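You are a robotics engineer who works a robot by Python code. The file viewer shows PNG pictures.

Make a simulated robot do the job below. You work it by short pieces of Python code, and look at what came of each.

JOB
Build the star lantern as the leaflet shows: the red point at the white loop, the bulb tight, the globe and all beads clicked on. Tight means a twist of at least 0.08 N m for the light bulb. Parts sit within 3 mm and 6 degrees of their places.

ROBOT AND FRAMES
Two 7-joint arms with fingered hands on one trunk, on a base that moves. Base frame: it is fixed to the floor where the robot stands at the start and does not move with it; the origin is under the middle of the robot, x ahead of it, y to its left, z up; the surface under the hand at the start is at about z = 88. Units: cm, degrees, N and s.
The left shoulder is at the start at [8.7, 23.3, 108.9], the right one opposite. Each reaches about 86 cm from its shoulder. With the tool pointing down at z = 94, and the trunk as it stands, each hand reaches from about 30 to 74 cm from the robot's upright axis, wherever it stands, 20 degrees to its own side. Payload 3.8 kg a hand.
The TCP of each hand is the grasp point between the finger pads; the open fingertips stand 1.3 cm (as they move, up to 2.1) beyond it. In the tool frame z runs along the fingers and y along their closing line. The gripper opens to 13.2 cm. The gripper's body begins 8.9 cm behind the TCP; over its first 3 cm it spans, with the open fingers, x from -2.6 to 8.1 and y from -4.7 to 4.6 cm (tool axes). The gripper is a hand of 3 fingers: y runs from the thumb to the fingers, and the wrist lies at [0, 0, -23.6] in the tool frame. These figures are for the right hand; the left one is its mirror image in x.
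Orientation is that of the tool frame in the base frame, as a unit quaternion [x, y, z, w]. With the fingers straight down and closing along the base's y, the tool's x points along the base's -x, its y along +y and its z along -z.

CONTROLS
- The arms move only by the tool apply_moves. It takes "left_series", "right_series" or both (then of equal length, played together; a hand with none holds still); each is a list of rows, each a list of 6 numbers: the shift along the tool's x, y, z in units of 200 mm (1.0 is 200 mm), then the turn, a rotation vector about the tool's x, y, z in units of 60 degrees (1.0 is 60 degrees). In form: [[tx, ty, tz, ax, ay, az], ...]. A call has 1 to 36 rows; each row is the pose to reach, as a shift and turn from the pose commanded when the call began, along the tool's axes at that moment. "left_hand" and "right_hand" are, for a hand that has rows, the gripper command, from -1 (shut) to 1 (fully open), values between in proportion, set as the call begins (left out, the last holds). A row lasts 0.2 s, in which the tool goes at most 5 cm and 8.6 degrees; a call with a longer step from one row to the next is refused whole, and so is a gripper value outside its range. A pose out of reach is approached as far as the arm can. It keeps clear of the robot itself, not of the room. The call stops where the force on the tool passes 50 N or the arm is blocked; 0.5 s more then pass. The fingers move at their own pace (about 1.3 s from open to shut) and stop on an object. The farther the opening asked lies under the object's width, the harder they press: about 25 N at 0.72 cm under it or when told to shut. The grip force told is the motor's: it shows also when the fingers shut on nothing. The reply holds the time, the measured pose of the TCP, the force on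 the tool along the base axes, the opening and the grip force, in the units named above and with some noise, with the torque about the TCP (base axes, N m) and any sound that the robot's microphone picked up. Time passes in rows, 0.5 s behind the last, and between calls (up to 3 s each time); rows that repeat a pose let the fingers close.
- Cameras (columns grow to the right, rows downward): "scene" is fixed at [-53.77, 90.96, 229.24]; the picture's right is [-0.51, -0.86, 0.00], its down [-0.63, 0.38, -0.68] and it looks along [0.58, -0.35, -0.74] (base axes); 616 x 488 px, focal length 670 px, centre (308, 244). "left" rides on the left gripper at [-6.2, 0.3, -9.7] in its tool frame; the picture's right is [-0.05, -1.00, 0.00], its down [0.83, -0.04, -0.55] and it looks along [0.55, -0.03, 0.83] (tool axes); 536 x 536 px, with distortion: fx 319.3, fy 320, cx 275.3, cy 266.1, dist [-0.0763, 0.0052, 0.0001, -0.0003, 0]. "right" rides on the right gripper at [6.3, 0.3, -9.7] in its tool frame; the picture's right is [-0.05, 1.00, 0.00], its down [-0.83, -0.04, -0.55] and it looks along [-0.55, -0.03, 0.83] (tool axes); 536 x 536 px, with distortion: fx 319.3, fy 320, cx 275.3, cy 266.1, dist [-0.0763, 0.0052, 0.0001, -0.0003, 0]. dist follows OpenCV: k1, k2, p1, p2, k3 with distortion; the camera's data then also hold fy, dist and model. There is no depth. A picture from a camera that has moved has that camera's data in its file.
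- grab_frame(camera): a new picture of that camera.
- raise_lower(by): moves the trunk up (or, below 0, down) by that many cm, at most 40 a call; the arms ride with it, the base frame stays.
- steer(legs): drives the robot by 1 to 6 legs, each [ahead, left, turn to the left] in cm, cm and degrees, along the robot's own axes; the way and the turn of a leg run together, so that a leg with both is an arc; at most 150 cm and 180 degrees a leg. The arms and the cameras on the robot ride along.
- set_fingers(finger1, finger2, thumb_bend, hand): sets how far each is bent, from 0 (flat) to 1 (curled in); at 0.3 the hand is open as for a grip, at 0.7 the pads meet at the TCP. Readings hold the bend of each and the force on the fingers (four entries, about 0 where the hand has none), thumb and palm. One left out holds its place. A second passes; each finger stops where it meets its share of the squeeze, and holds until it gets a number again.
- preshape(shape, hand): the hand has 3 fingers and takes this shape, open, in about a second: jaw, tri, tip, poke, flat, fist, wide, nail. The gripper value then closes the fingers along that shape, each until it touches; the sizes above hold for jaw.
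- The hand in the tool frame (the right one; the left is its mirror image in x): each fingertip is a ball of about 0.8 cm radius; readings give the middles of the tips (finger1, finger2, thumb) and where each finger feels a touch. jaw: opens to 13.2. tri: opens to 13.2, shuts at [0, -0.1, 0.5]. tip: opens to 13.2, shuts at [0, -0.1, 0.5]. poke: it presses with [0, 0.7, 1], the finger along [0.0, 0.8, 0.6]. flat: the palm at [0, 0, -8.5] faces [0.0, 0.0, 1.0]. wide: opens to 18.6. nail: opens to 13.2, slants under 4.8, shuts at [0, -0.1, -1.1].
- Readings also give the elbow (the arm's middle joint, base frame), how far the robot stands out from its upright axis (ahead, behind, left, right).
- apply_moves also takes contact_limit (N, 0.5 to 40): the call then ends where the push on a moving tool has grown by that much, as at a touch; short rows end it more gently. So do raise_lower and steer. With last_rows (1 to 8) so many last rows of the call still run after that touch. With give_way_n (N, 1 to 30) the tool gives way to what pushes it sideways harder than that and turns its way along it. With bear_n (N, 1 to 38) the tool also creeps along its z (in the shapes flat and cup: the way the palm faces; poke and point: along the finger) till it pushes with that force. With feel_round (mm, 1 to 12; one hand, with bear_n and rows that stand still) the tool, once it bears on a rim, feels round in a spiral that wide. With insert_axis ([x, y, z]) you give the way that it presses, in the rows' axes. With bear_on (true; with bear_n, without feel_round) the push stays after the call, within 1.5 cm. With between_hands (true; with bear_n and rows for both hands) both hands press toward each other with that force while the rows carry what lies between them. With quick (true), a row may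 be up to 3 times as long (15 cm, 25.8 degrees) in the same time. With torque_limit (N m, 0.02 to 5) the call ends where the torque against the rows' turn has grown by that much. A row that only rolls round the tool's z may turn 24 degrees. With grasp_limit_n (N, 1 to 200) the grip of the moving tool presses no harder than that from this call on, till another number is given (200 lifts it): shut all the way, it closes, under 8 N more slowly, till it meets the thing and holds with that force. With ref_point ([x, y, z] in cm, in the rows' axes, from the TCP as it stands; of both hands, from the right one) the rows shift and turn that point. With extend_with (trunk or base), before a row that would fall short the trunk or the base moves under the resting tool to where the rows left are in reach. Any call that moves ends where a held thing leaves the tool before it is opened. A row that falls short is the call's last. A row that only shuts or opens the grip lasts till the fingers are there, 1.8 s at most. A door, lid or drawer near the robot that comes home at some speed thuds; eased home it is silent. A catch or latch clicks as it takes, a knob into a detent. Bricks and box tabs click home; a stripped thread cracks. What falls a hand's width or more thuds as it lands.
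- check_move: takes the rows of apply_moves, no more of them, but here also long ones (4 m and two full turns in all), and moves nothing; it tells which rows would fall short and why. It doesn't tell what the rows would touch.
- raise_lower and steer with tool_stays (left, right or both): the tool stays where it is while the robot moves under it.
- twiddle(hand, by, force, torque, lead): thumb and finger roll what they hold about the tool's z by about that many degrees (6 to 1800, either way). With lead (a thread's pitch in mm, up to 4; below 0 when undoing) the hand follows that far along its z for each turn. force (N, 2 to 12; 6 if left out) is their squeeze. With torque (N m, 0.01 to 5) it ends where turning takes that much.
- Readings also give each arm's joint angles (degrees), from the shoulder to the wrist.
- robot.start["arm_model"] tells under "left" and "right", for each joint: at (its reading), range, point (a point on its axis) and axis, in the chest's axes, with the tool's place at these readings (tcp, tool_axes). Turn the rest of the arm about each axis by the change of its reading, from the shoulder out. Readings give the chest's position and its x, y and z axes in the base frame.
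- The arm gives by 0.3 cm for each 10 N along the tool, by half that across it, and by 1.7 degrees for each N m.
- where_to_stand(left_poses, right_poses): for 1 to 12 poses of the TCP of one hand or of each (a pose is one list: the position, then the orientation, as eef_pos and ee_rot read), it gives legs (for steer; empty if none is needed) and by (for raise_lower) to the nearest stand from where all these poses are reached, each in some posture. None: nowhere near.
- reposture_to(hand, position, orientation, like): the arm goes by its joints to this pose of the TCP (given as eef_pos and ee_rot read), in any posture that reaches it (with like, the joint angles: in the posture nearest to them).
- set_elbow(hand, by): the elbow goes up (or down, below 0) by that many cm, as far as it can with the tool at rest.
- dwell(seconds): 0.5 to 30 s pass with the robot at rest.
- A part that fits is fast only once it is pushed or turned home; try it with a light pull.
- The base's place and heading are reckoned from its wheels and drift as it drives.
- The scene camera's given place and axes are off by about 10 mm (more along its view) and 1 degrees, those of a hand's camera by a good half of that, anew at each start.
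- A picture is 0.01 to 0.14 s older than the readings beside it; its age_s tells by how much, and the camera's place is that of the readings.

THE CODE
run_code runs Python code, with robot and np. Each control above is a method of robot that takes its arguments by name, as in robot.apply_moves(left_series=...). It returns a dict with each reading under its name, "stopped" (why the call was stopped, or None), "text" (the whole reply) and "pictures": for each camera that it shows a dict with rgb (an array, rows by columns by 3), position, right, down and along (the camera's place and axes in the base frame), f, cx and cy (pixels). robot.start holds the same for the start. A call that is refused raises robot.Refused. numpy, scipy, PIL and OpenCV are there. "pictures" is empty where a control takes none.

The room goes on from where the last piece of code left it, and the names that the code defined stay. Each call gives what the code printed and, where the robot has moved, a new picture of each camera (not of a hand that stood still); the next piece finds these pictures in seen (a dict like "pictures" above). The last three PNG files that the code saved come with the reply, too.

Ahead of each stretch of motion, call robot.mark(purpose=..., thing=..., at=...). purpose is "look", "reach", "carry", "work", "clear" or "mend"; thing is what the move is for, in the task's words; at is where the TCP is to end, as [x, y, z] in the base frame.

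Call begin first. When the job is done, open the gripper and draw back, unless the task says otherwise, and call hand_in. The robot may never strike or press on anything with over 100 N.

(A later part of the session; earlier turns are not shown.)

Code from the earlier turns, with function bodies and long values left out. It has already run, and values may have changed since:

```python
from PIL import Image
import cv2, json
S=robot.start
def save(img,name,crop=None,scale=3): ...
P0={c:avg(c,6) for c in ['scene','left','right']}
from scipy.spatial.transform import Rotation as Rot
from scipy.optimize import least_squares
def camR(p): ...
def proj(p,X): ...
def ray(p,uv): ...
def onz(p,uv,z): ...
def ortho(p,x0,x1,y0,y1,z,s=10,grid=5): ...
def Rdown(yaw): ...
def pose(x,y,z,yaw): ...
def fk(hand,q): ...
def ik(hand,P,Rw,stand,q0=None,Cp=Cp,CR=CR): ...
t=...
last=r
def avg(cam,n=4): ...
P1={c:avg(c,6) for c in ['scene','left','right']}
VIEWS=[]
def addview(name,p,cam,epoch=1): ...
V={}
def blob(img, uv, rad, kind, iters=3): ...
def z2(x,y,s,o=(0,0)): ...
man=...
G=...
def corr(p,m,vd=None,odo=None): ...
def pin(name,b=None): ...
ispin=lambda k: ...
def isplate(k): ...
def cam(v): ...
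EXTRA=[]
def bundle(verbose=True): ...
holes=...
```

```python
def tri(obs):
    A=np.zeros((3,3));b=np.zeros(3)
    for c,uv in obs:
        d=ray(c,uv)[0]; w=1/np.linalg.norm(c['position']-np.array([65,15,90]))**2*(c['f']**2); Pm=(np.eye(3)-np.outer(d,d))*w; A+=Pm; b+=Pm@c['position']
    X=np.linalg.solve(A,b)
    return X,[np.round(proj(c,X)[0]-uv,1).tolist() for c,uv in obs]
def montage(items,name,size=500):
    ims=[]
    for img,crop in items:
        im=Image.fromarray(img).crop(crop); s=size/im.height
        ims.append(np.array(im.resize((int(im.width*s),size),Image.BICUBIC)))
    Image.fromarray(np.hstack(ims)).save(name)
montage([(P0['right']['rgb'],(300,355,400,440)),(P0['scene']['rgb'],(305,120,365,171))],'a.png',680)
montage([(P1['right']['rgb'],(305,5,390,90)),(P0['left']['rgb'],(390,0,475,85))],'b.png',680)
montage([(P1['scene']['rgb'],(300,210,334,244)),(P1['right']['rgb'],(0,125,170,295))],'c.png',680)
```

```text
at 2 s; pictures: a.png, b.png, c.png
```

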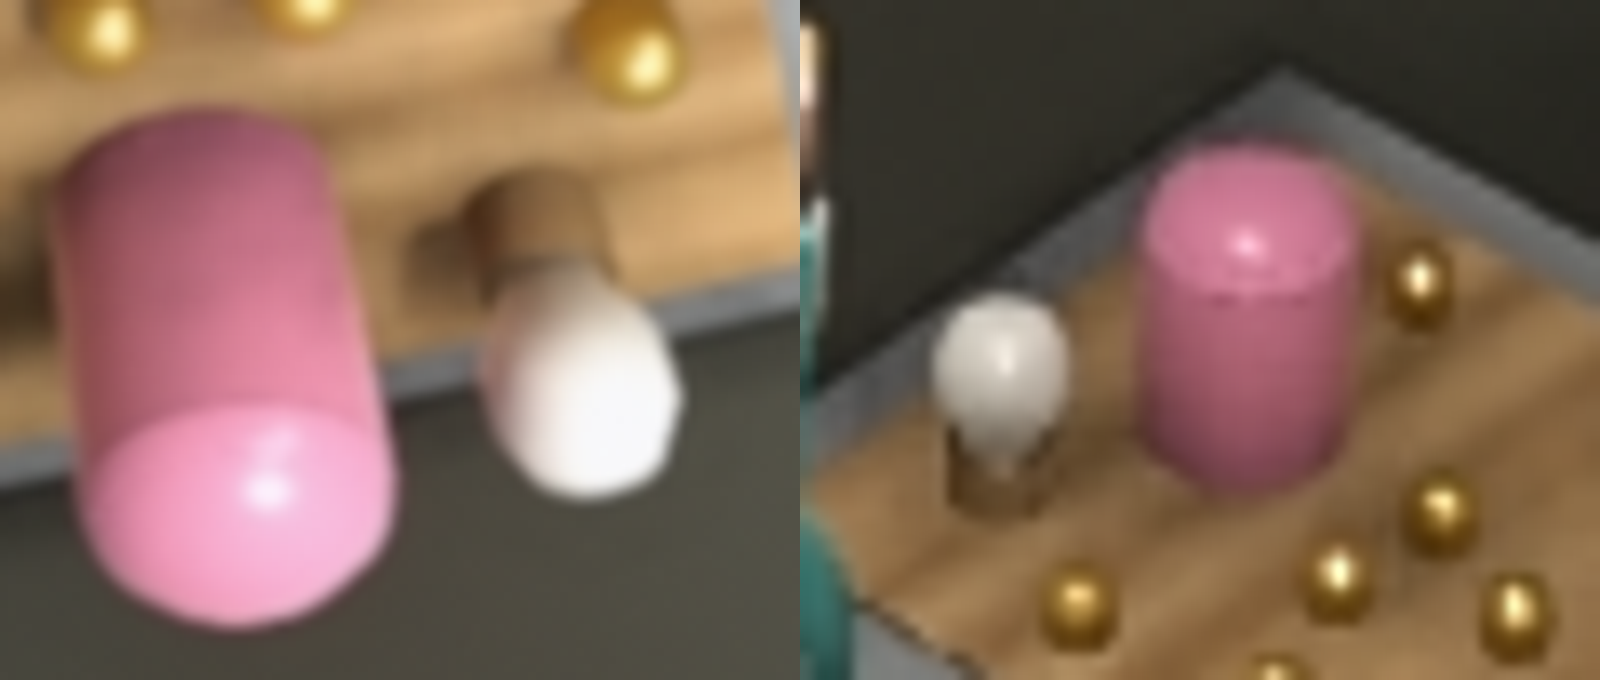

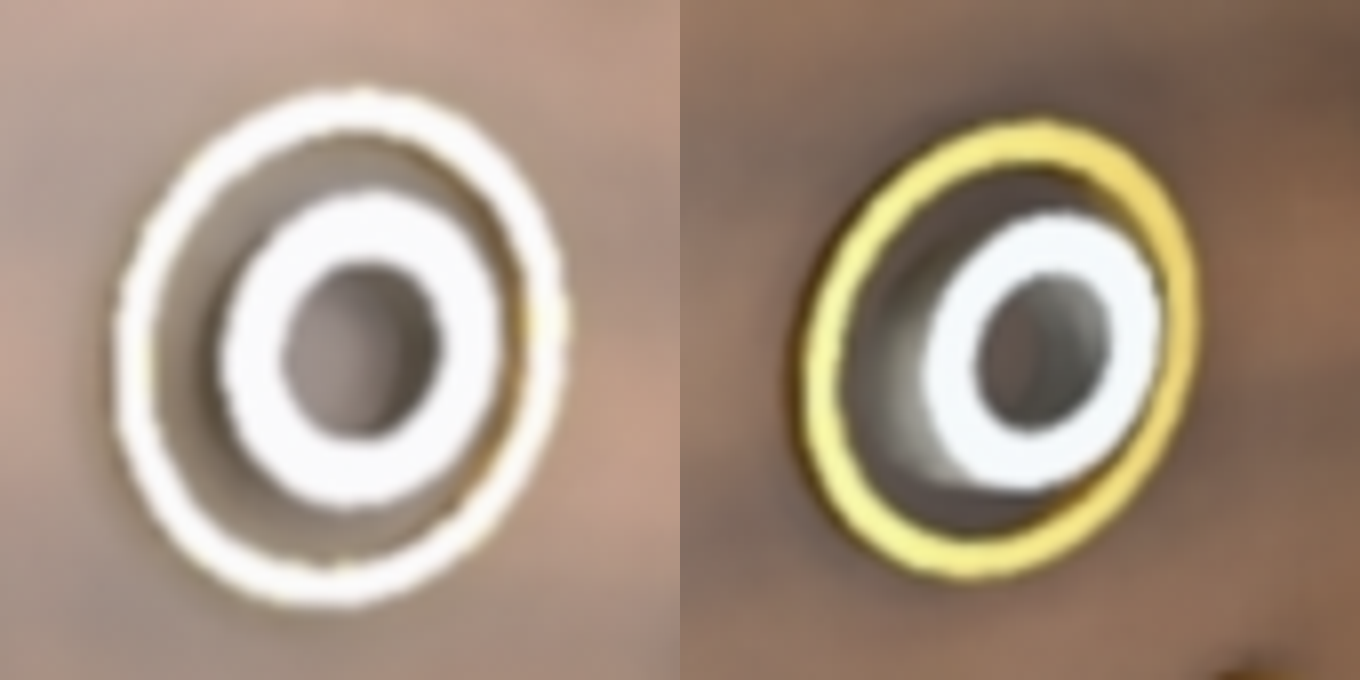

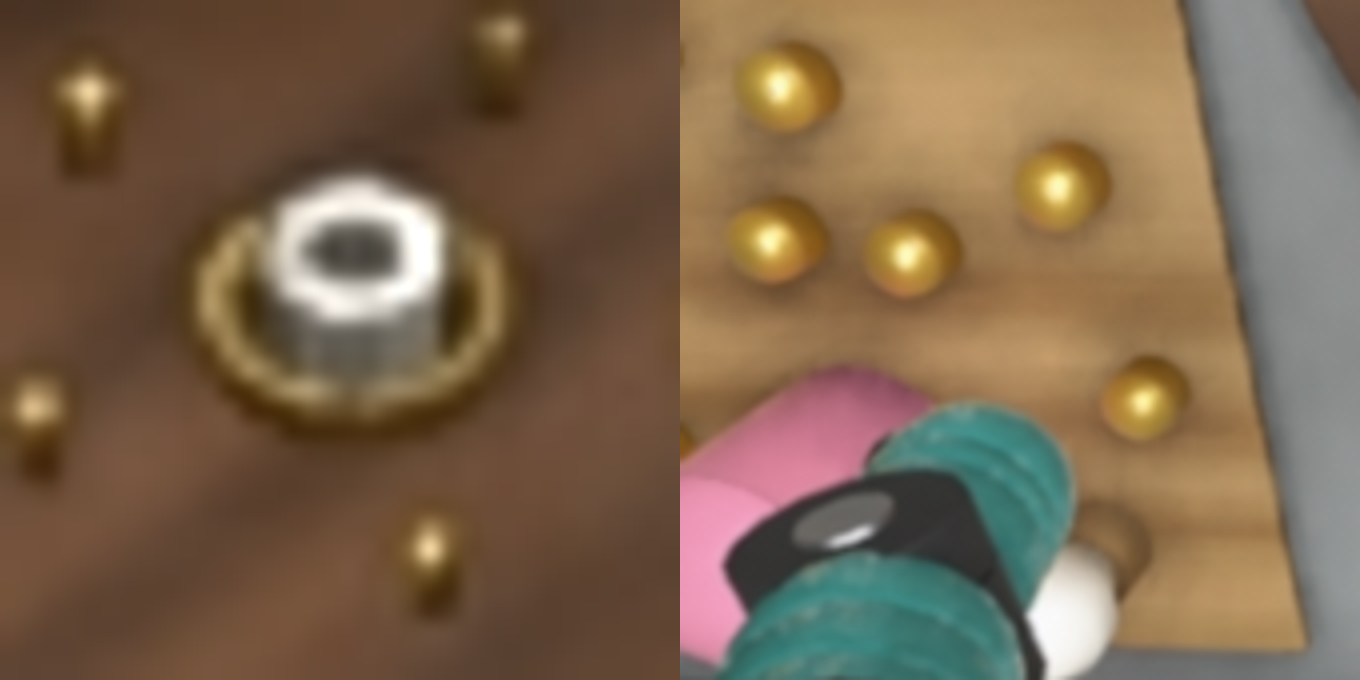

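```python
cR0,cR1,cL0,cL1,cS=[cam(V[n]) for n in ['right0','right1','left0','left1','scene1']]
sS=680/51
X,e=tri([(cR0,z2(583,390,8,(300,355))),(cS,z2(1003-800,365,sS,(305,120)))]);print('bulb glass',X,e,'diam',200/8/319*((X-cR0['position'])@cR0['along']),138/sS/670*((X-cS['position'])@cS['along'])); bulb=X
X,e=tri([(cR0,z2(237,505,8,(300,355))),(cS,z2(1250-800,228,sS,(305,120)))]);print('globe rim top',X,e,'diam',320/8/319*((X-cR0['position'])@cR0['along']),215/sS/670*((X-cS['position'])@cS['along'])); globe=X
X,e=tri([(cR1,z2(361,349,8,(305,5))),(cL0,z2(1043-680,352,8,(390,0))),(cS,z2(355,248,20,(300,210)))]);print('socket top',X,e); sock=X
for c,pts in [(cR1,[z2(x,y,8,(305,5)) for x,y in [(283,360),(441,345),(222,360),(501,345)]])]:
    print(np.linalg.norm(onz(c,pts,X[2])-X,axis=1))
X,e=tri([(cR1,z2(343,348,8,(305,5))),(cL0,z2(1001-680,350,8,(390,0))),(cS,z2(352,303,20,(300,210)))]);print('ring top',X,e)
print(np.linalg.norm(onz(cR1,[z2(x,y,8,(305,5)) for x,y in [(152,360),(528,335),(115,360),(568,335)]],X[2])-X,axis=1))
bs={'B1':((703,942),(705,436),(1062-680,186)),'B2':((753,1042),(601,387),(1145-680,397)),'B3':((588,1008),(738,372),(912-680,252)),'B4':((488,1025),(791,340),(777-680,240)),'B5':((505,941),(830,393),(790-680,87)),'B6':((385,953),(899,363),None),'B7':((251,975),(969,320),None),'B8':((291,1037),(912,290),None),'B9':((373,1166),(780,219),None)}
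BEAD={}
for k,(a,b,c) in bs.items():
    o=[(cR0,z2(*a,4,(190,100))),(cS,z2(*b,7,(240,110)))]+([(cR1,z2(*c,4,(0,125)))] if c else [])
    X,e=tri(o); BEAD[k]=X; print(k,X,e,'diam',55/4/319*((X-cR0['position'])@cR0['along']))
BEAD['B10']=onz(cR0,z2(409,1208,4,(190,100)),89.2)[0];print(BEAD['B10'])
X,e=tri([(cR0,z2(765,757,4,(190,100))),(cS,z2(762,546,7,(240,110))),(cR1,z2(361,298,3))]);print('tray corner',X,e)
X,e=tri([(cR0,z2(112,178,1)),(cS,z2(1270,465,6,(240,110)))]);print('table corner',X,e)
X,e=tri([(cR1,z2(963,744,3)),(cS,z2(231,611,7,(240,110)))]);print('loop',X,e)
o=ortho(cL1,25,60,35,80,G['zplate'],30,5); Image.fromarray(o).save('a.png')
```

```text
bulb glass [84.33  4.28 92.38] [[-0.0, 0.1], [0.0, 0.3]] diam 3.3949690460270348 3.252749108053463
globe rim top [83.61 -2.06 94.58] [[0.0, -0.1], [0.0, -0.2]] diam 5.173774840046025 5.0701349377296925
socket top [58.34 20.89 90.65] [[0.0, 0.3], [0.2, 0.3], [-0.0, 0.2]]
[0.72 0.73 1.27 1.28]
ring top [58.32 20.92 89.64] [[-0.1, 0.7], [0.0, 1.1], [0.1, 0.0]]
[1.8  1.76 2.15 2.15]
B1 [74.24  2.91 89.1 ] [[-0.1, 0.4], [0.1, 0.4], [0.1, -0.1]] diam 1.7467499858427329
B2 [79.19  5.18 89.13] [[-0.0, 0.2], [0.3, 0.6], [0.0, 0.1]] diam 1.8605877816820948
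B3 [76.99 -0.63 89.15] [[0.0, 0.1], [0.2, 0.4], [-0.0, 0.1]] diam 1.8141175667175182
B4 [77.67 -3.96 89.14] [[-0.1, 0.4], [0.3, 0.2], [0.2, -0.1]] diam 1.8348055140390964
B5 [73.76 -3.45 89.08] [[-0.0, 0.3], [0.2, 0.5], [0.0, 0.0]] diam 1.743253813523114
B6 [74.02 -7.28 89.08] [[-0.0, 0.1], [0.0, 0.1]] diam 1.7541178410764287
B7 [ 74.84 -11.66  89.03] [[-0.0, 0.1], [0.0, 0.3]] diam 1.7800082591684
B8 [ 77.89 -10.6   89.06] [[-0.0, 0.1], [0.0, 0.2]] diam 1.8505755781090778
B9 [85.15 -8.12 89.14] [[-0.0, 0.0], [-0.0, 0.0]] diam 2.0173105824298694
[87.82 -6.86 89.2 ]
tray corner [67.53  4.27 88.24] [[0.1, 0.5], [-0.1, 1.1], [-0.2, -0.1]]
table corner [ 52.57 -23.49  87.72] [[-0.2, -0.1], [-0.3, 0.1]]
loop [75.51 26.   88.68] [[0.0, 0.1], [0.4, 0.4]]
at 2 s; pictures: a.png
```

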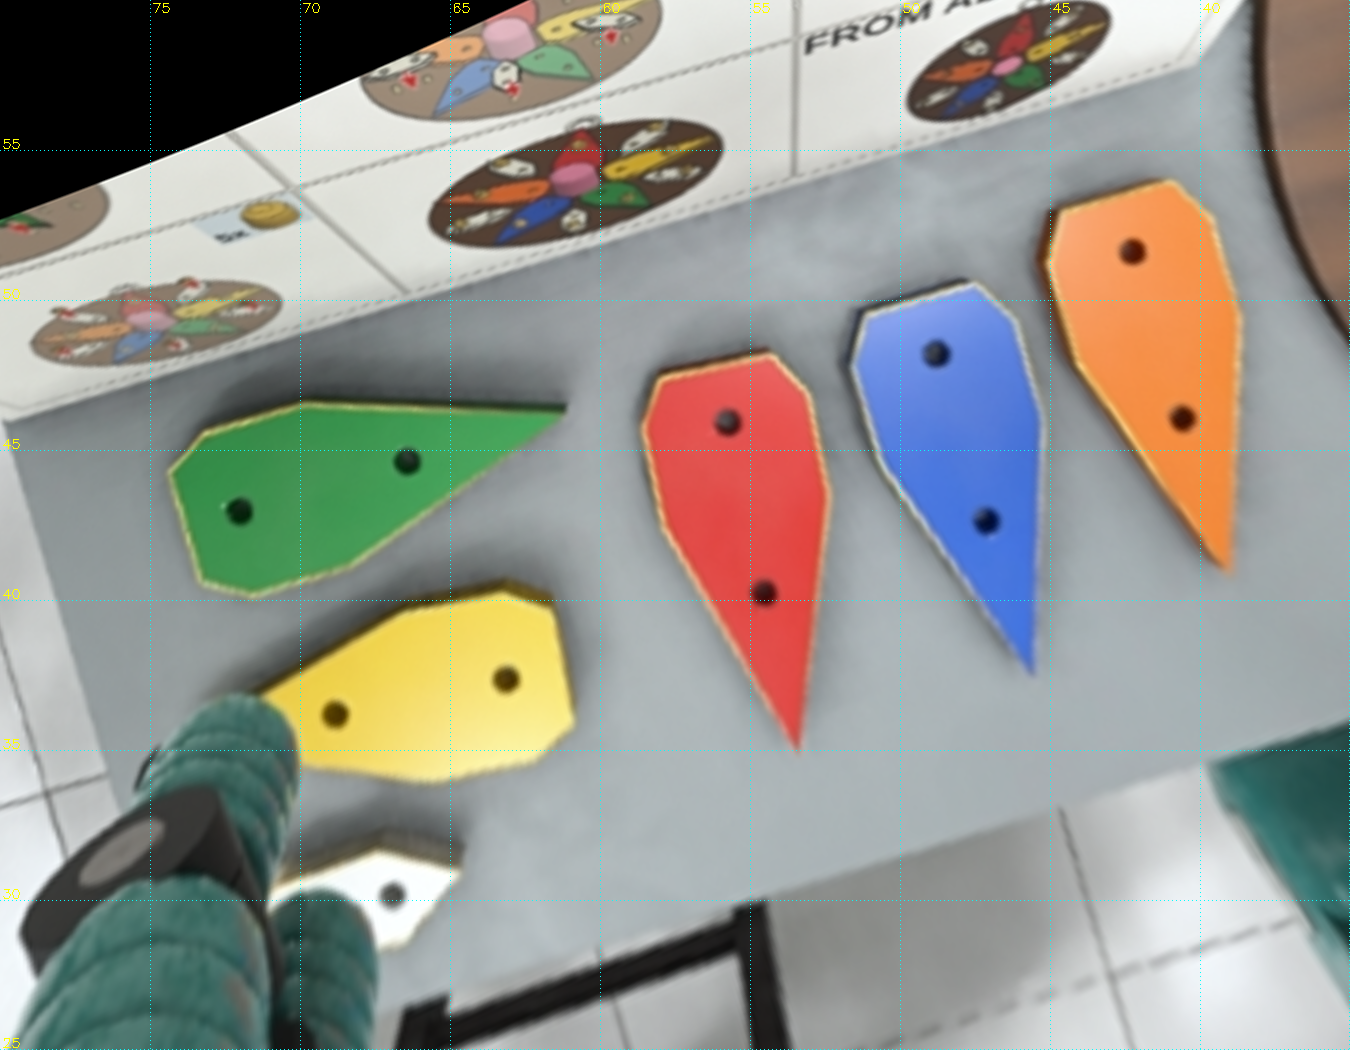

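```python
def plane(c,a,b):
    d=ray(c,[a,b]); n=np.cross(d[0],d[1]); n/=np.linalg.norm(n); return n,n@c['position']
pl=[plane(cR1,(110,386),(420,389)),plane(cS,(0,350),(418,42)),plane(cR0,(130,517),(415,476))]
uu=np.array([np.cos(np.radians(16.7)),np.sin(np.radians(16.7)),0]); vv=np.array([-uu[1],uu[0],0]); C=np.r_[G['board'][:2],0]
A=np.array([p[0] for p in pl]+[vv]); b=np.array([p[1] for p in pl]+[vv@C])
X=np.linalg.lstsq(A,b,rcond=None)[0]; print('wainscot top',X,'u',(X-C)@uu,A@X-b)
print('table back u',(onz(cR1,[[120,300],[420,305]],87.9)-C)@uu,'bulb u',(bulb-C)@uu)

import time
ST={'r':last}
CMD={}
def meas(h,r=None):
    r=r or ST['r']; return np.array(r[h+'_eef_pos'],float),Rot.from_quat(r[h+'_ee_rot'])
def yawof(R): 
    y=R.apply([0,1,0]); return np.degrees(np.arctan2(y[1],y[0]))-90
def tilt(R): return np.degrees(np.arccos(np.clip(-R.apply([0,0,1])[2],-1,1)))
for h in ['left','right']:
    p,R=meas(h); print(h,p,yawof(R),tilt(R),last[h+'_ee_rot'])
    CMD[h]=(p,Rdown(yawof(R)))
def rows(h,poses):
    p0,R0=CMD[h]
    return [list(R0.inv().apply(np.array(p)-p0)/20)+list(np.degrees((R0.inv()*R).as_rotvec())/60) for p,R in poses]
print(robot.check_move(right_series=rows('right',[(np.array([84.3,4.3,101]),Rdown(-70)),(np.array([84.3,4.3,93]),Rdown(-70))]))['text'])
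```

```text
wainscot top [ 79.84  27.36 101.9 ] u 22.46674992523196 [-0.75 -0.39  0.39 -0.01]
table back u [26.45 26.19] bulb u 20.129974574302324
left [ 51.27  56.38 111.76] 22.26020044887123 0.11461387270032315 [-0.193, 0.981, 0.0, -0.001]
right [ 66.82  17.85 108.18] 22.147720685665433 0.11463595084259909 [-0.192, 0.981, 0.0, -0.001]
every row is in reach
right fingertips at the last pose, as now bent (base frame): [[90.8, 7.9, 92.6], [91.6, 5.6, 92.6], [77.2, 1.7, 92.7]]
at 2 s; pictures: scene
```

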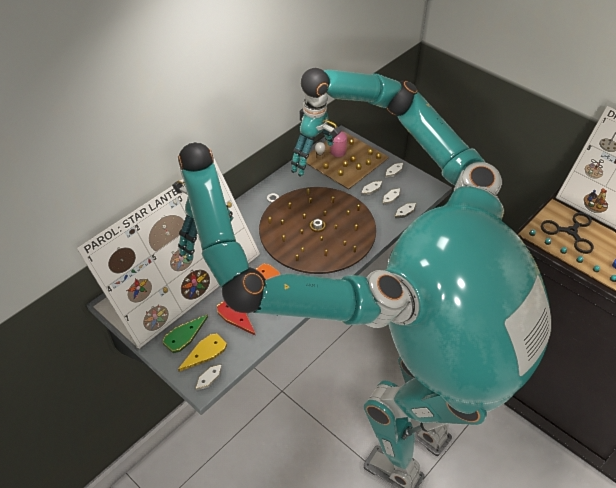

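```python
montage([(P1['scene']['rgb'],(60,290,260,488)),(P0['scene']['rgb'],(380,20,540,310))],'a.png',900)
for z in [70,75,80,85,90,95]:
    print(z,(onz(cR1,[[110,386],[420,389]],z)-C)@uu,(onz(cS,[[0,350],[418,42]],z)-C)@uu,(onz(cR0,[[130,517],[415,476]],z)-C)@uu, (onz(cS,[[420,42]],z)-C)@vv)
```

```text
70 [69.33 68.36] [45.   53.32] [108.95 107.97] [-125.29]
75 [62.23 61.36] [40.85 48.91] [95.3  94.42] [-118.26]
80 [55.12 54.35] [36.7 44.5] [81.65 80.87] [-111.23]
85 [48.01 47.35] [32.56 40.09] [68.   67.32] [-104.2]
90 [40.91 40.34] [28.41 35.68] [54.35 53.77] [-97.17]
95 [33.8  33.34] [24.26 31.27] [40.7  40.22] [-90.14]
at 2 s; pictures: a.png
```

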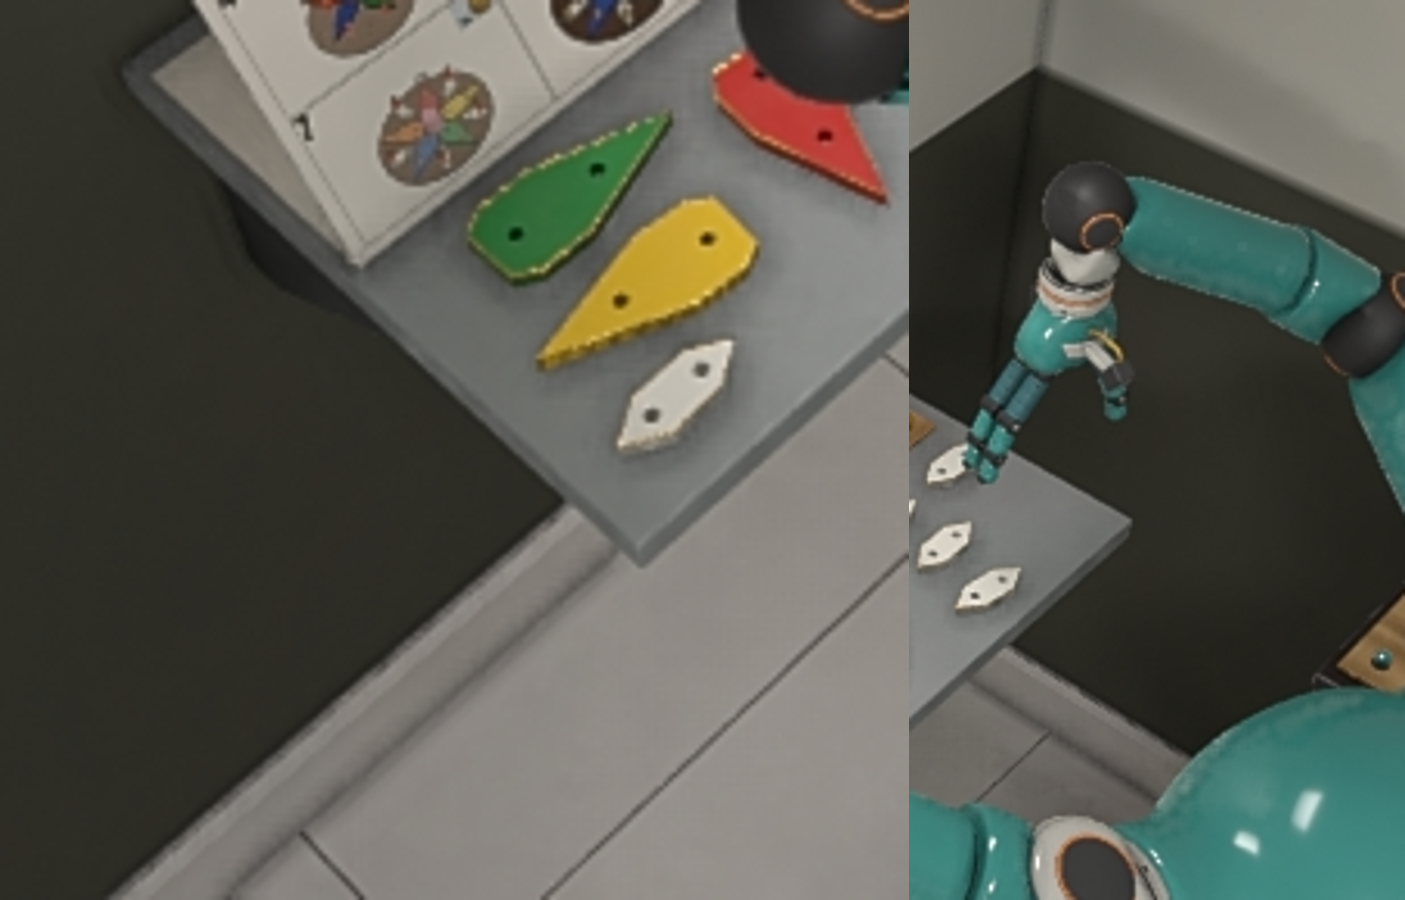

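```python
from scipy.interpolate import PchipInterpolator
YAW={h:yawof(CMD[h][1]) for h in CMD}   # unwrapped yaw of the commanded pose
def gv(op): return float(np.clip(op/6.6-1,-1,1))
def path(h,wps,vmax=4.0,wmax=8.0,amax=1.6,vend=None):
    # wps: (x,y,z,yaw); one smooth eased path through them, as poses 0.2 s apart
    P=np.array([list(CMD[h][0])+[YAW[h]]]+[list(w) for w in wps],float)
    sc=np.array([1,1,1,vmax/wmax])
    d=np.linalg.norm(np.diff(P,axis=0)*sc,axis=1); keep=np.r_[True,d>1e-6]; P=P[keep]; d=d[d>1e-6]
    if len(d)==0: return [P[0]]
    s=np.r_[0,np.cumsum(d)]; f=PchipInterpolator(s,P) if len(P)>2 else (lambda t:P[0]+np.outer(t/s[-1],P[1]-P[0]))
    Q=f(np.linspace(0,s[-1],600)); dq=np.diff(Q,axis=0)
    ds=np.maximum(np.linalg.norm(dq[:,:3],axis=1),np.abs(dq[:,3])*vmax/wmax); L=np.r_[0,np.cumsum(ds)]
    Lm=(L[1:]+L[:-1])/2
    v=np.minimum(vmax,np.minimum(np.sqrt(2*amax*Lm),np.sqrt(2*amax*0.6*(L[-1]-Lm))))
    T=np.r_[0,np.cumsum(ds/np.maximum(v,1e-3))]; n=max(1,int(np.ceil(T[-1])))
    tt=np.linspace(0,T[-1],n+1)[1:]
    return list(np.stack([np.interp(tt,T,Q[:,i]) for i in range(4)],1))
def brief(r,h):
    p,R=meas(h,r)
    extra=[l for l in r['text'].split('\n') if not l.startswith(('left_','right_','t:','trunk','robot x','stands','chest'))]
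    print(h,'t',r['t'],'pos',p,'yaw %.2f tilt %.2f'%(yawof(R),tilt(R)),'F',r[h+'_contact_force'],'T',r[h+'_torque'],'open',r[h+'_opening'],'grip',r[h+'_grasp_force'],'stopped',r['stopped'])
    print('   tips',r[h+'_fingertips'],'ff',r[h+'_finger forces'],'j',r[h+'_joint angles'],extra, [ (k,r[k]) for k in r if k.startswith(h) and k[len(h)+1:] not in ('eef_pos','ee_rot','contact_force','torque','opening','grasp_force','shape','bend','finger forces','fingertips','joint angles','elbow')])
def resync(h,r,w=1.0,comp=True):
    p,R=meas(h,r); p0,R0=CMD[h]
    if comp:
        F=np.array(r[h+'_contact_force'],float)
        if np.linalg.norm(F)>2.5: p=p-F*np.array([.015,.015,.03])
    Rn=Rot.from_rotvec((R*R0.inv()).as_rotvec()*min(w,1))*R0
    CMD[h]=(p0+w*(p-p0),Rn)
    YAW[h]=YAW[h]+(yawof(Rn)-YAW[h]+180)%360-180
LOG=[]
def play(qs,grips={},sync=0.5,quiet=False,**kw):
    n=max(len(q) for q in qs.values()); args={}
    for h,q in qs.items():
        q=list(q)+[q[-1]]*(n-len(q))
        args[h+'_series']=[[float(x) for x in row] for row in rows(h,[(a[:3],Rdown(a[3])) for a in q])]
        if grips.get(h) is not None: args[h+'_hand']=grips[h]
    r=robot.apply_moves(**args,**kw); ST['r']=r; LOG.append(r['text'])
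    for h,q in qs.items():
        CMD[h]=(np.array(q[-1][:3]),Rdown(q[-1][3])); YAW[h]=q[-1][3]
        err=meas(h,r)[0]-CMD[h][0]
        resync(h,r,1.0 if (r['stopped'] or 'bear_n' in kw or np.linalg.norm(err)>0.4) else sync)
        if not quiet: brief(r,h); print('   off aim',err,'rows',n)
    return r
def go(h,wps,op=None,hold=0,vmax=4.0,wmax=8.0,amax=1.6,**kw):
    q=path(h,wps,vmax,wmax,amax); q=q+[q[-1]]*hold
    return play({h:q},{h:None if op is None else gv(op)},**kw)
def other(r,h=None):
    ST['r']=r; LOG.append(r['text'])
    if h: brief(r,h)
    return r
NV=[1]
def look(h,n=4):
    NV[0]+=1; nm='%s%d'%(h,NV[0]); v=addview(nm,avg(h,n),h); v['read']=ST['r']; V[nm]=v; return v
robot.mark(purpose="reach",thing="light bulb",at=[84.3,4.3,92.9])
r=other(robot.preshape(shape='tip',hand='right'),'right')
r=go('right',[(84.1,4.2,99.5,45)],op=4.8,hold=1)
vb=look('right')
save(vb['p']['rgb'],'a.png',None,2.5)
```

```text
right t 2.8 pos [ 66.81  17.84 108.22] yaw 22.15 tilt 0.00 F [0.4, -0.9, 0.0] T [-0.03, 0.03, -0.02] open 13.19 grip 0.0 stopped None
   tips [[1.22, 7.42, 0.47], [-1.23, 7.45, 0.51], [0.01, -7.52, 0.39]] ff [0.0, 0.1, 0.0, 0.1, 0.0, 0.0] j [127.4, 47.9, -56.9, 83.8, 104.6, -115.2, -19.7] [] []
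right t 5.2 pos [84.22  4.2  99.59] yaw 44.82 tilt 0.00 F [1.2, 0.7, -0.7] T [-0.03, 0.02, -0.01] open 4.68 grip 0.0 stopped None
   tips [[1.15, 3.11, 0.51], [-1.21, 3.04, 0.56], [0.02, -3.32, 0.38]] ff [0.0, 0.0, 0.1, 0.0, 0.1, 0.1] j [120.9, 64.0, -73.0, 69.1, 99.4, -102.6, -79.0] ["right joints allow a turn about the tool's z of: [250.0, -90.0]"] [("right joints allow a turn about the tool's z of", [250.0, -90.0])]
   off aim [0.12 0.   0.09] rows 11
at 5 s; pictures: scene, right, a.png
```

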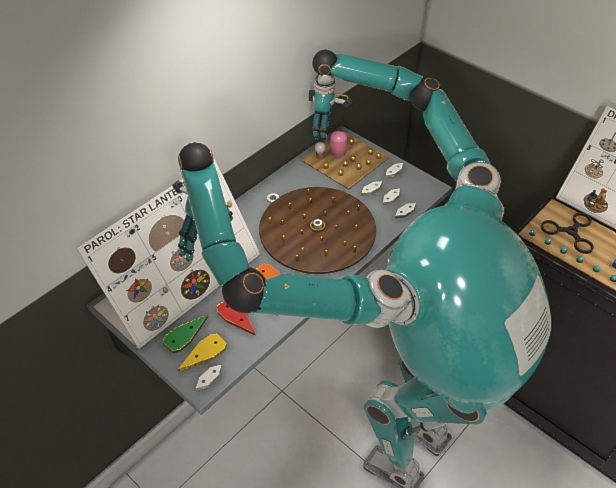

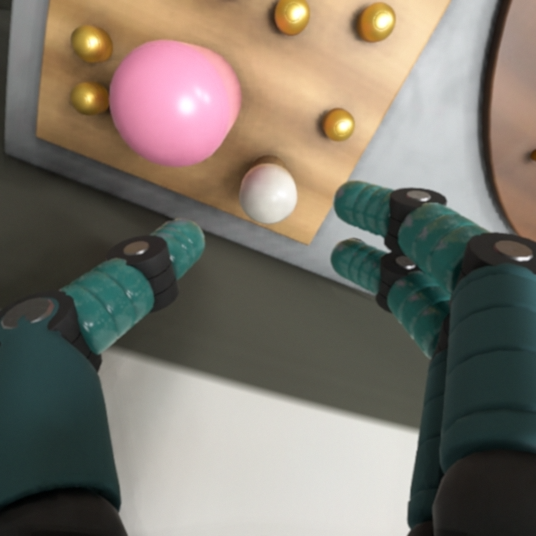

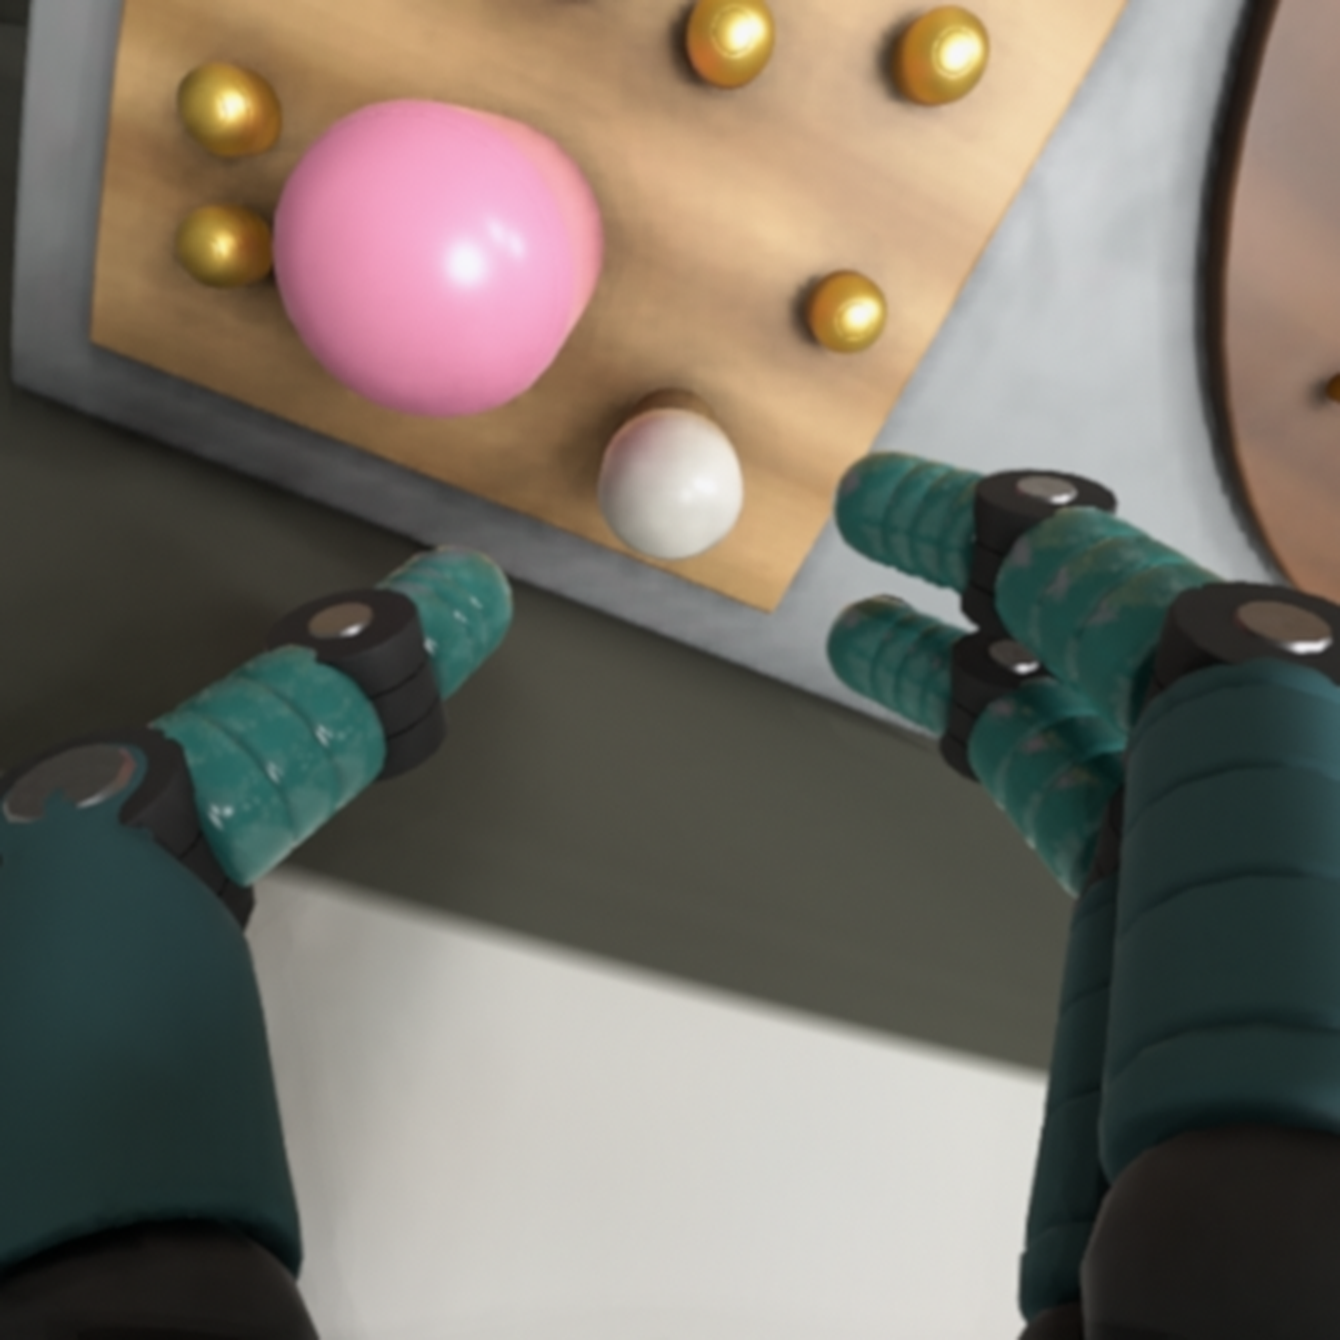

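```python
def rel(p,r,h):
    t,R=meas(h,r); return R.inv().apply(p['position']-t), np.degrees((R.inv()*Rot.from_matrix(camR(p))).as_rotvec())
for h in ['left','right']:
    print(h,'start',rel(S['pictures'][h],S,h),'P0',rel(P0[h],S,h),'1',rel(P1[h],last,h))
print(rel(vb['p'],ST['r'],'right'),rel(ST['r']['pictures']['right'],ST['r'],'right'),rel(seen['right'],ST['r'],'right'))
print(vb['p']['position'],ST['r']['pictures']['right']['position'],seen['right']['position'])
for i in range(4): 
    g=robot.grab_frame(camera='right')['pictures']['right']; print(g['position'],g['along']*100,g['age_s'])
def overlay(img,c,pts=[],balls=[],circles=[],crop=None,scale=3,name='a.png',ret=False):
    crop=crop or (0,0,img.shape[1],img.shape[0])
    im=np.array(Image.fromarray(img).crop(crop).resize((int((crop[2]-crop[0])*scale),int((crop[3]-crop[1])*scale)),Image.BICUBIC))
    def px(X): return (proj(c,X)-np.array(crop[:2])+.5)*scale-.5
    def poly(X,col):
        for q in px(X):
            if np.all(np.abs(q)<1e4): cv2.circle(im,(int(q[0]*16),int(q[1]*16)),16,col,-1,cv2.LINE_AA,4)
    a=np.linspace(0,2*np.pi,40,endpoint=False)
    for X in pts:
        q=px(X)[0]
        if np.all(np.abs(q)<1e4): cv2.drawMarker(im,(int(round(q[0])),int(round(q[1]))),(255,0,0),cv2.MARKER_CROSS,9,1)
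    for X,rad in balls:
        d=np.array(X)-c['position']; D=np.linalg.norm(d); d/=D; e1=np.cross(d,[0.1,0.2,1]); e1/=np.linalg.norm(e1); e2=np.cross(d,e1)
        poly(np.array(X)-d*rad**2/D+rad*np.sqrt(1-(rad/D)**2)*(np.outer(np.cos(a),e1)+np.outer(np.sin(a),e2)),(255,0,0))
    for X,rad in circles: poly(np.array(X)+rad*np.c_[np.cos(a),np.sin(a),0*a],(0,0,255))
    if ret: return im
    Image.fromarray(im).save(name)
c=cam(vb); t,R=meas('right')
tips=t+R.apply(ST['r']['right_fingertips'])
overlay(vb['p']['rgb'],c,balls=[(x,0.8) for x in tips]+[(bulb,1.6)]+[(b,0.85) for b in BEAD.values()],circles=[(globe,2.55)],crop=(50,0,450,320),scale=4)
```

```text
left start (array([-6.26,  0.63, -9.81]), array([-25.88,  27.31, -90.11])) P0 (array([-6.26,  0.63, -9.81]), array([-25.88,  27.31, -90.11])) 1 (array([-6.13,  0.43, -9.92]), array([-25.86,  27.26, -89.93]))
right start (array([ 6.37,  0.56, -9.66]), array([-25.9 , -27.29,  90.08])) P0 (array([ 6.37,  0.56, -9.66]), array([-25.9 , -27.29,  90.08])) 1 (array([ 6.2 ,  0.36, -9.78]), array([-25.89, -27.27,  90.07]))
Traceback (most recent call last):
  File "code18", line 6, in <module>
    print(rel(vb['p'],ST['r'],'right'),rel(ST['r']['pictures']['right'],ST['r'],'right'),rel(seen['right'],ST['r'],'right'))
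                                           ~~~~~~~~~~~~~~~~~~~^^^^^^^^^
KeyError: 'right'
at 5 s; pictures: none, as the robot has not moved
```

```python
print(rel(vb['p'],ST['r'],'right'),rel(seen['right'],ST['r'],'right'))
print(vb['p']['position'],seen['right']['position'])
for i in range(4): 
    g=robot.grab_frame(camera='right')['pictures']['right']; print(g['position'],g['along']*100,g['age_s'])
def fkw(h,r):
    p,R,_=fk(h,r[h+'_joint angles']); cr=np.array(r['chest axes']).T
    return np.array(r['chest position'])+cr@p, Rot.from_matrix(cr@R)
for r_ in [S,last,ST['r']]:
    for h in ['left','right']: print(h,fkw(h,r_)[0]-meas(h,r_)[0],np.degrees((fkw(h,r_)[1]*meas(h,r_)[1].inv()).as_rotvec()))
def overlay(img,c,pts=[],balls=[],circles=[],crop=None,scale=3,name='a.png',ret=False):
    crop=crop or (0,0,img.shape[1],img.shape[0])
    im=np.array(Image.fromarray(img).crop(crop).resize((int((crop[2]-crop[0])*scale),int((crop[3]-crop[1])*scale)),Image.BICUBIC))
    def px(X): return (proj(c,X)-np.array(crop[:2])+.5)*scale-.5
    def poly(X,col):
        for q in px(X):
            if np.all(np.abs(q)<1e4): cv2.circle(im,(int(q[0]*16),int(q[1]*16)),16,col,-1,cv2.LINE_AA,4)
    a=np.linspace(0,2*np.pi,40,endpoint=False)
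    for X in pts:
        q=px(X)[0]
        if np.all(np.abs(q)<1e4): cv2.drawMarker(im,(int(round(q[0])),int(round(q[1]))),(255,0,0),cv2.MARKER_CROSS,9,1)
    for X,rad in balls:
        d=np.array(X)-c['position']; D=np.linalg.norm(d); d/=D; e1=np.cross(d,[0.1,0.2,1]); e1/=np.linalg.norm(e1); e2=np.cross(d,e1)
        poly(np.array(X)-d*rad**2/D+rad*np.sqrt(1-(rad/D)**2)*(np.outer(np.cos(a),e1)+np.outer(np.sin(a),e2)),(255,0,0))
    for X,rad in circles: poly(np.array(X)+rad*np.c_[np.cos(a),np.sin(a),0*a],(0,0,255))
    if ret: return im
    Image.fromarray(im).save(name)
c=cam(vb); t,R=meas('right')
tips=t+R.apply(ST['r']['right_fingertips'])
overlay(vb['p']['rgb'],c,balls=[(x,0.8) for x in tips]+[(bulb,1.6)]+[(b,0.85) for b in BEAD.values()],circles=[(globe,2.55)],crop=(50,0,450,320),scale=4)
```

```text
(array([ 6.34,  0.4 , -9.67]), array([-25.8 , -27.4 ,  89.96])) (array([ 6.34,  0.4 , -9.67]), array([-25.8 , -27.4 ,  89.96]))
[ 79.44   0.02 109.26] [ 79.44   0.02 109.26]
[ 79.44   0.02 109.26] [ 41.52  36.9  -83.16] 0.04
[ 79.44   0.02 109.26] [ 41.52  36.9  -83.16] 0.04
[ 79.44   0.02 109.26] [ 41.52  36.9  -83.16] 0.04
[ 79.44   0.02 109.26] [ 41.52  36.9  -83.16] 0.04
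left [ 0.03  0.13 -0.03] [ 0.04 -0.    0.02]
right [ 0.01  0.03 -0.03] [-0.04  0.02 -0.18]
left [-0.06  0.15 -0.01] [ 0.04 -0.07 -0.09]
right [-0.08  0.07  0.03] [-0.07 -0.12  0.02]
left [0.06 0.08 0.07] [ 0.06 -0.2  -0.07]
right [-0.04  0.01  0.15] [-0.08 -0.14 -0.04]
at 5 s; pictures: a.png
```

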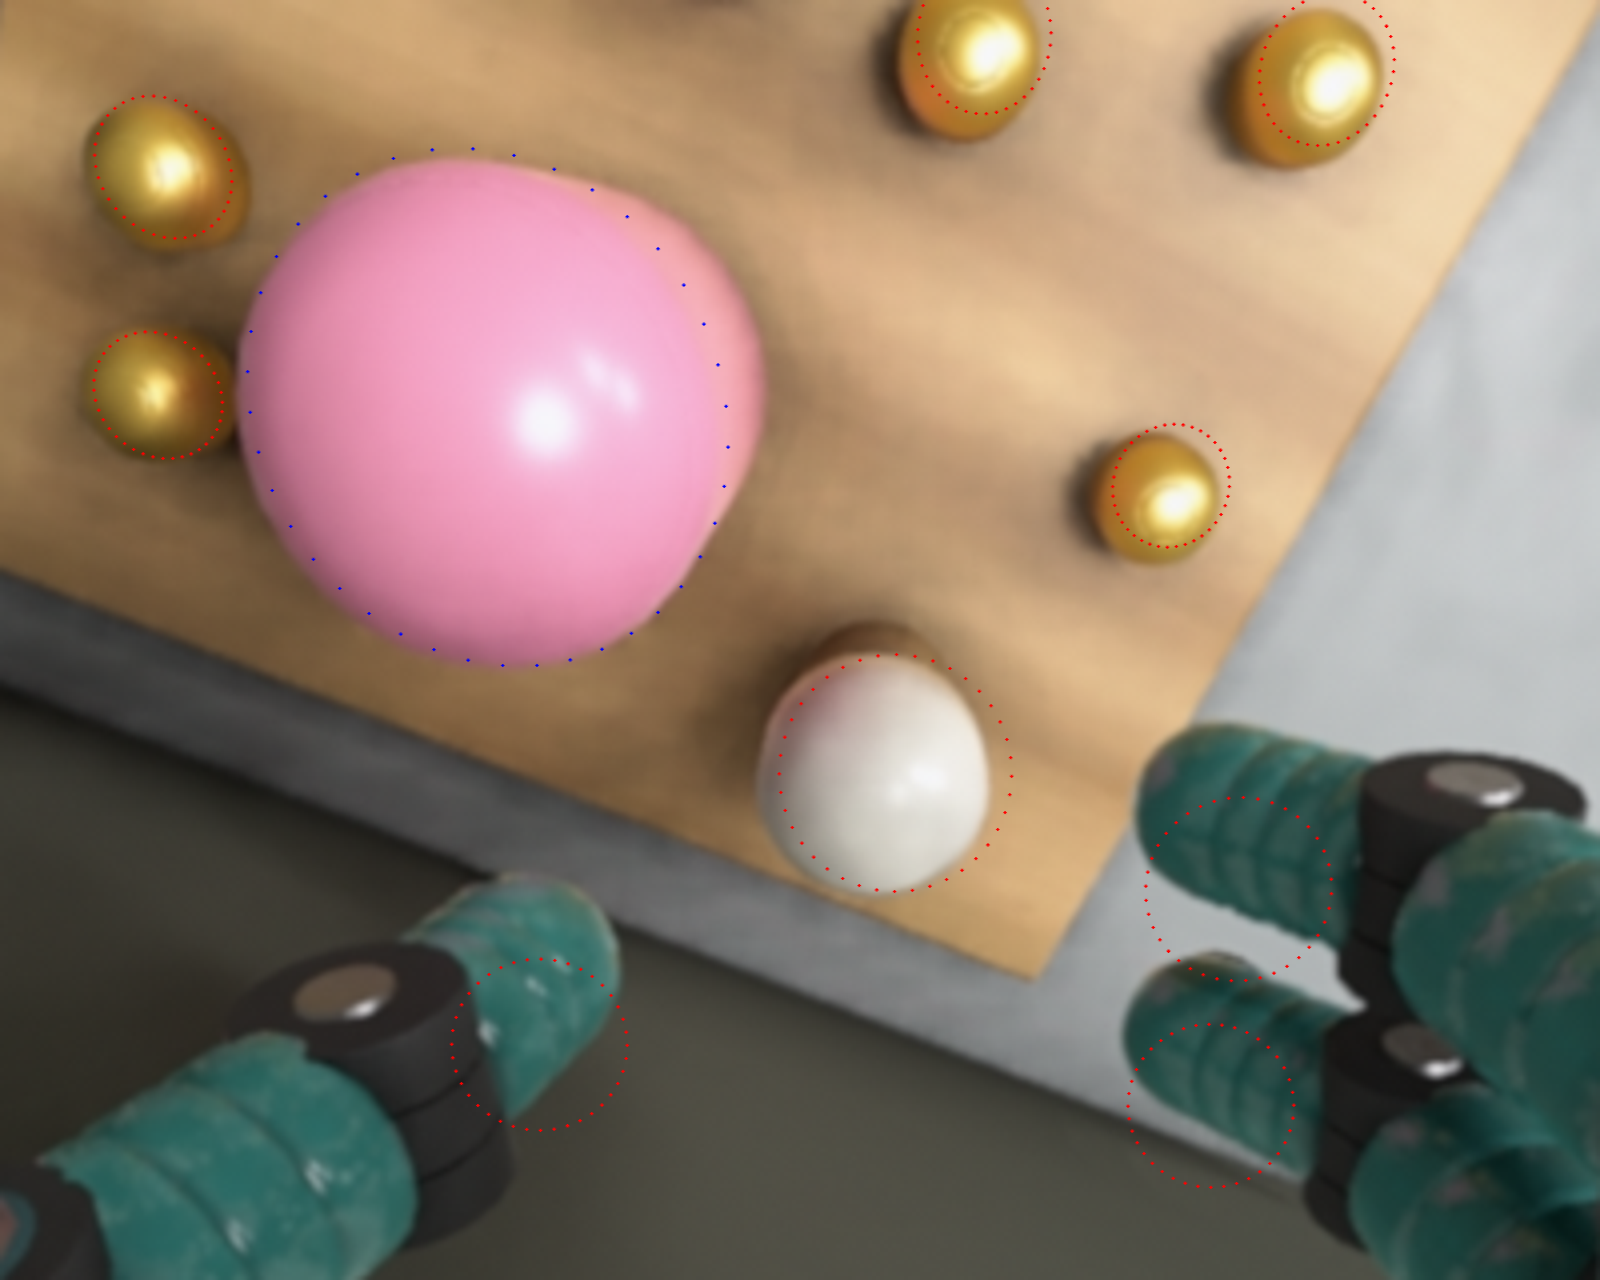

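```python
NOM={'right':(np.array([6.3,0.4,-9.7]),Rot.from_rotvec(np.radians([-25.87,-27.3,90.05]))),'left':(np.array([-6.2,0.45,-9.8]),Rot.from_rotvec(np.radians([-25.87,27.28,-90.0])))}
def toolcam(h,m=None):
    p=dict(P0[h]); p['position']=NOM[h][0]; p['right'],p['down'],p['along']=NOM[h][1].as_matrix().T
    return corr(p,G['mount'][h] if m is None else m)
a=overlay(P1['left']['rgb'],toolcam('left',np.zeros(6)),balls=[(np.array(x),0.8) for x in last['left_fingertips']],crop=(0,170,536,320),scale=3,ret=True)
b=overlay(P1['right']['rgb'],toolcam('right',np.zeros(6)),balls=[(np.array(x),0.8) for x in last['right_fingertips']],crop=(0,160,536,310),scale=3,ret=True)
Image.fromarray(np.vstack([a,b])).save('a.png')
for i in range(3): print(robot.check_move(right_series=[[0,0,0,0,0,0]])['text'])
print(CMD['right'][0]+CMD['right'][1].apply(ST['r']['right_fingertips']))
print(tips)
```

```text
every row is in reach
right fingertips at the last pose, as now bent (base frame): [[81.0, 5.5, 99.1], [82.7, 7.2, 99.1], [86.4, 1.8, 99.2]]
every row is in reach
right fingertips at the last pose, as now bent (base frame): [[81.0, 5.5, 99.1], [82.7, 7.2, 99.1], [86.4, 1.8, 99.2]]
every row is in reach
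right fingertips at the last pose, as now bent (base frame): [[81.0, 5.5, 99.1], [82.7, 7.2, 99.1], [86.4, 1.8, 99.2]]
[[81.15  5.59 99.03]
 [82.87  7.21 98.98]
 [86.49  1.83 99.17]]
[[81.21  5.6  99.08]
 [82.94  7.21 99.03]
 [86.55  1.83 99.21]]
at 5 s; pictures: scene, a.png
```

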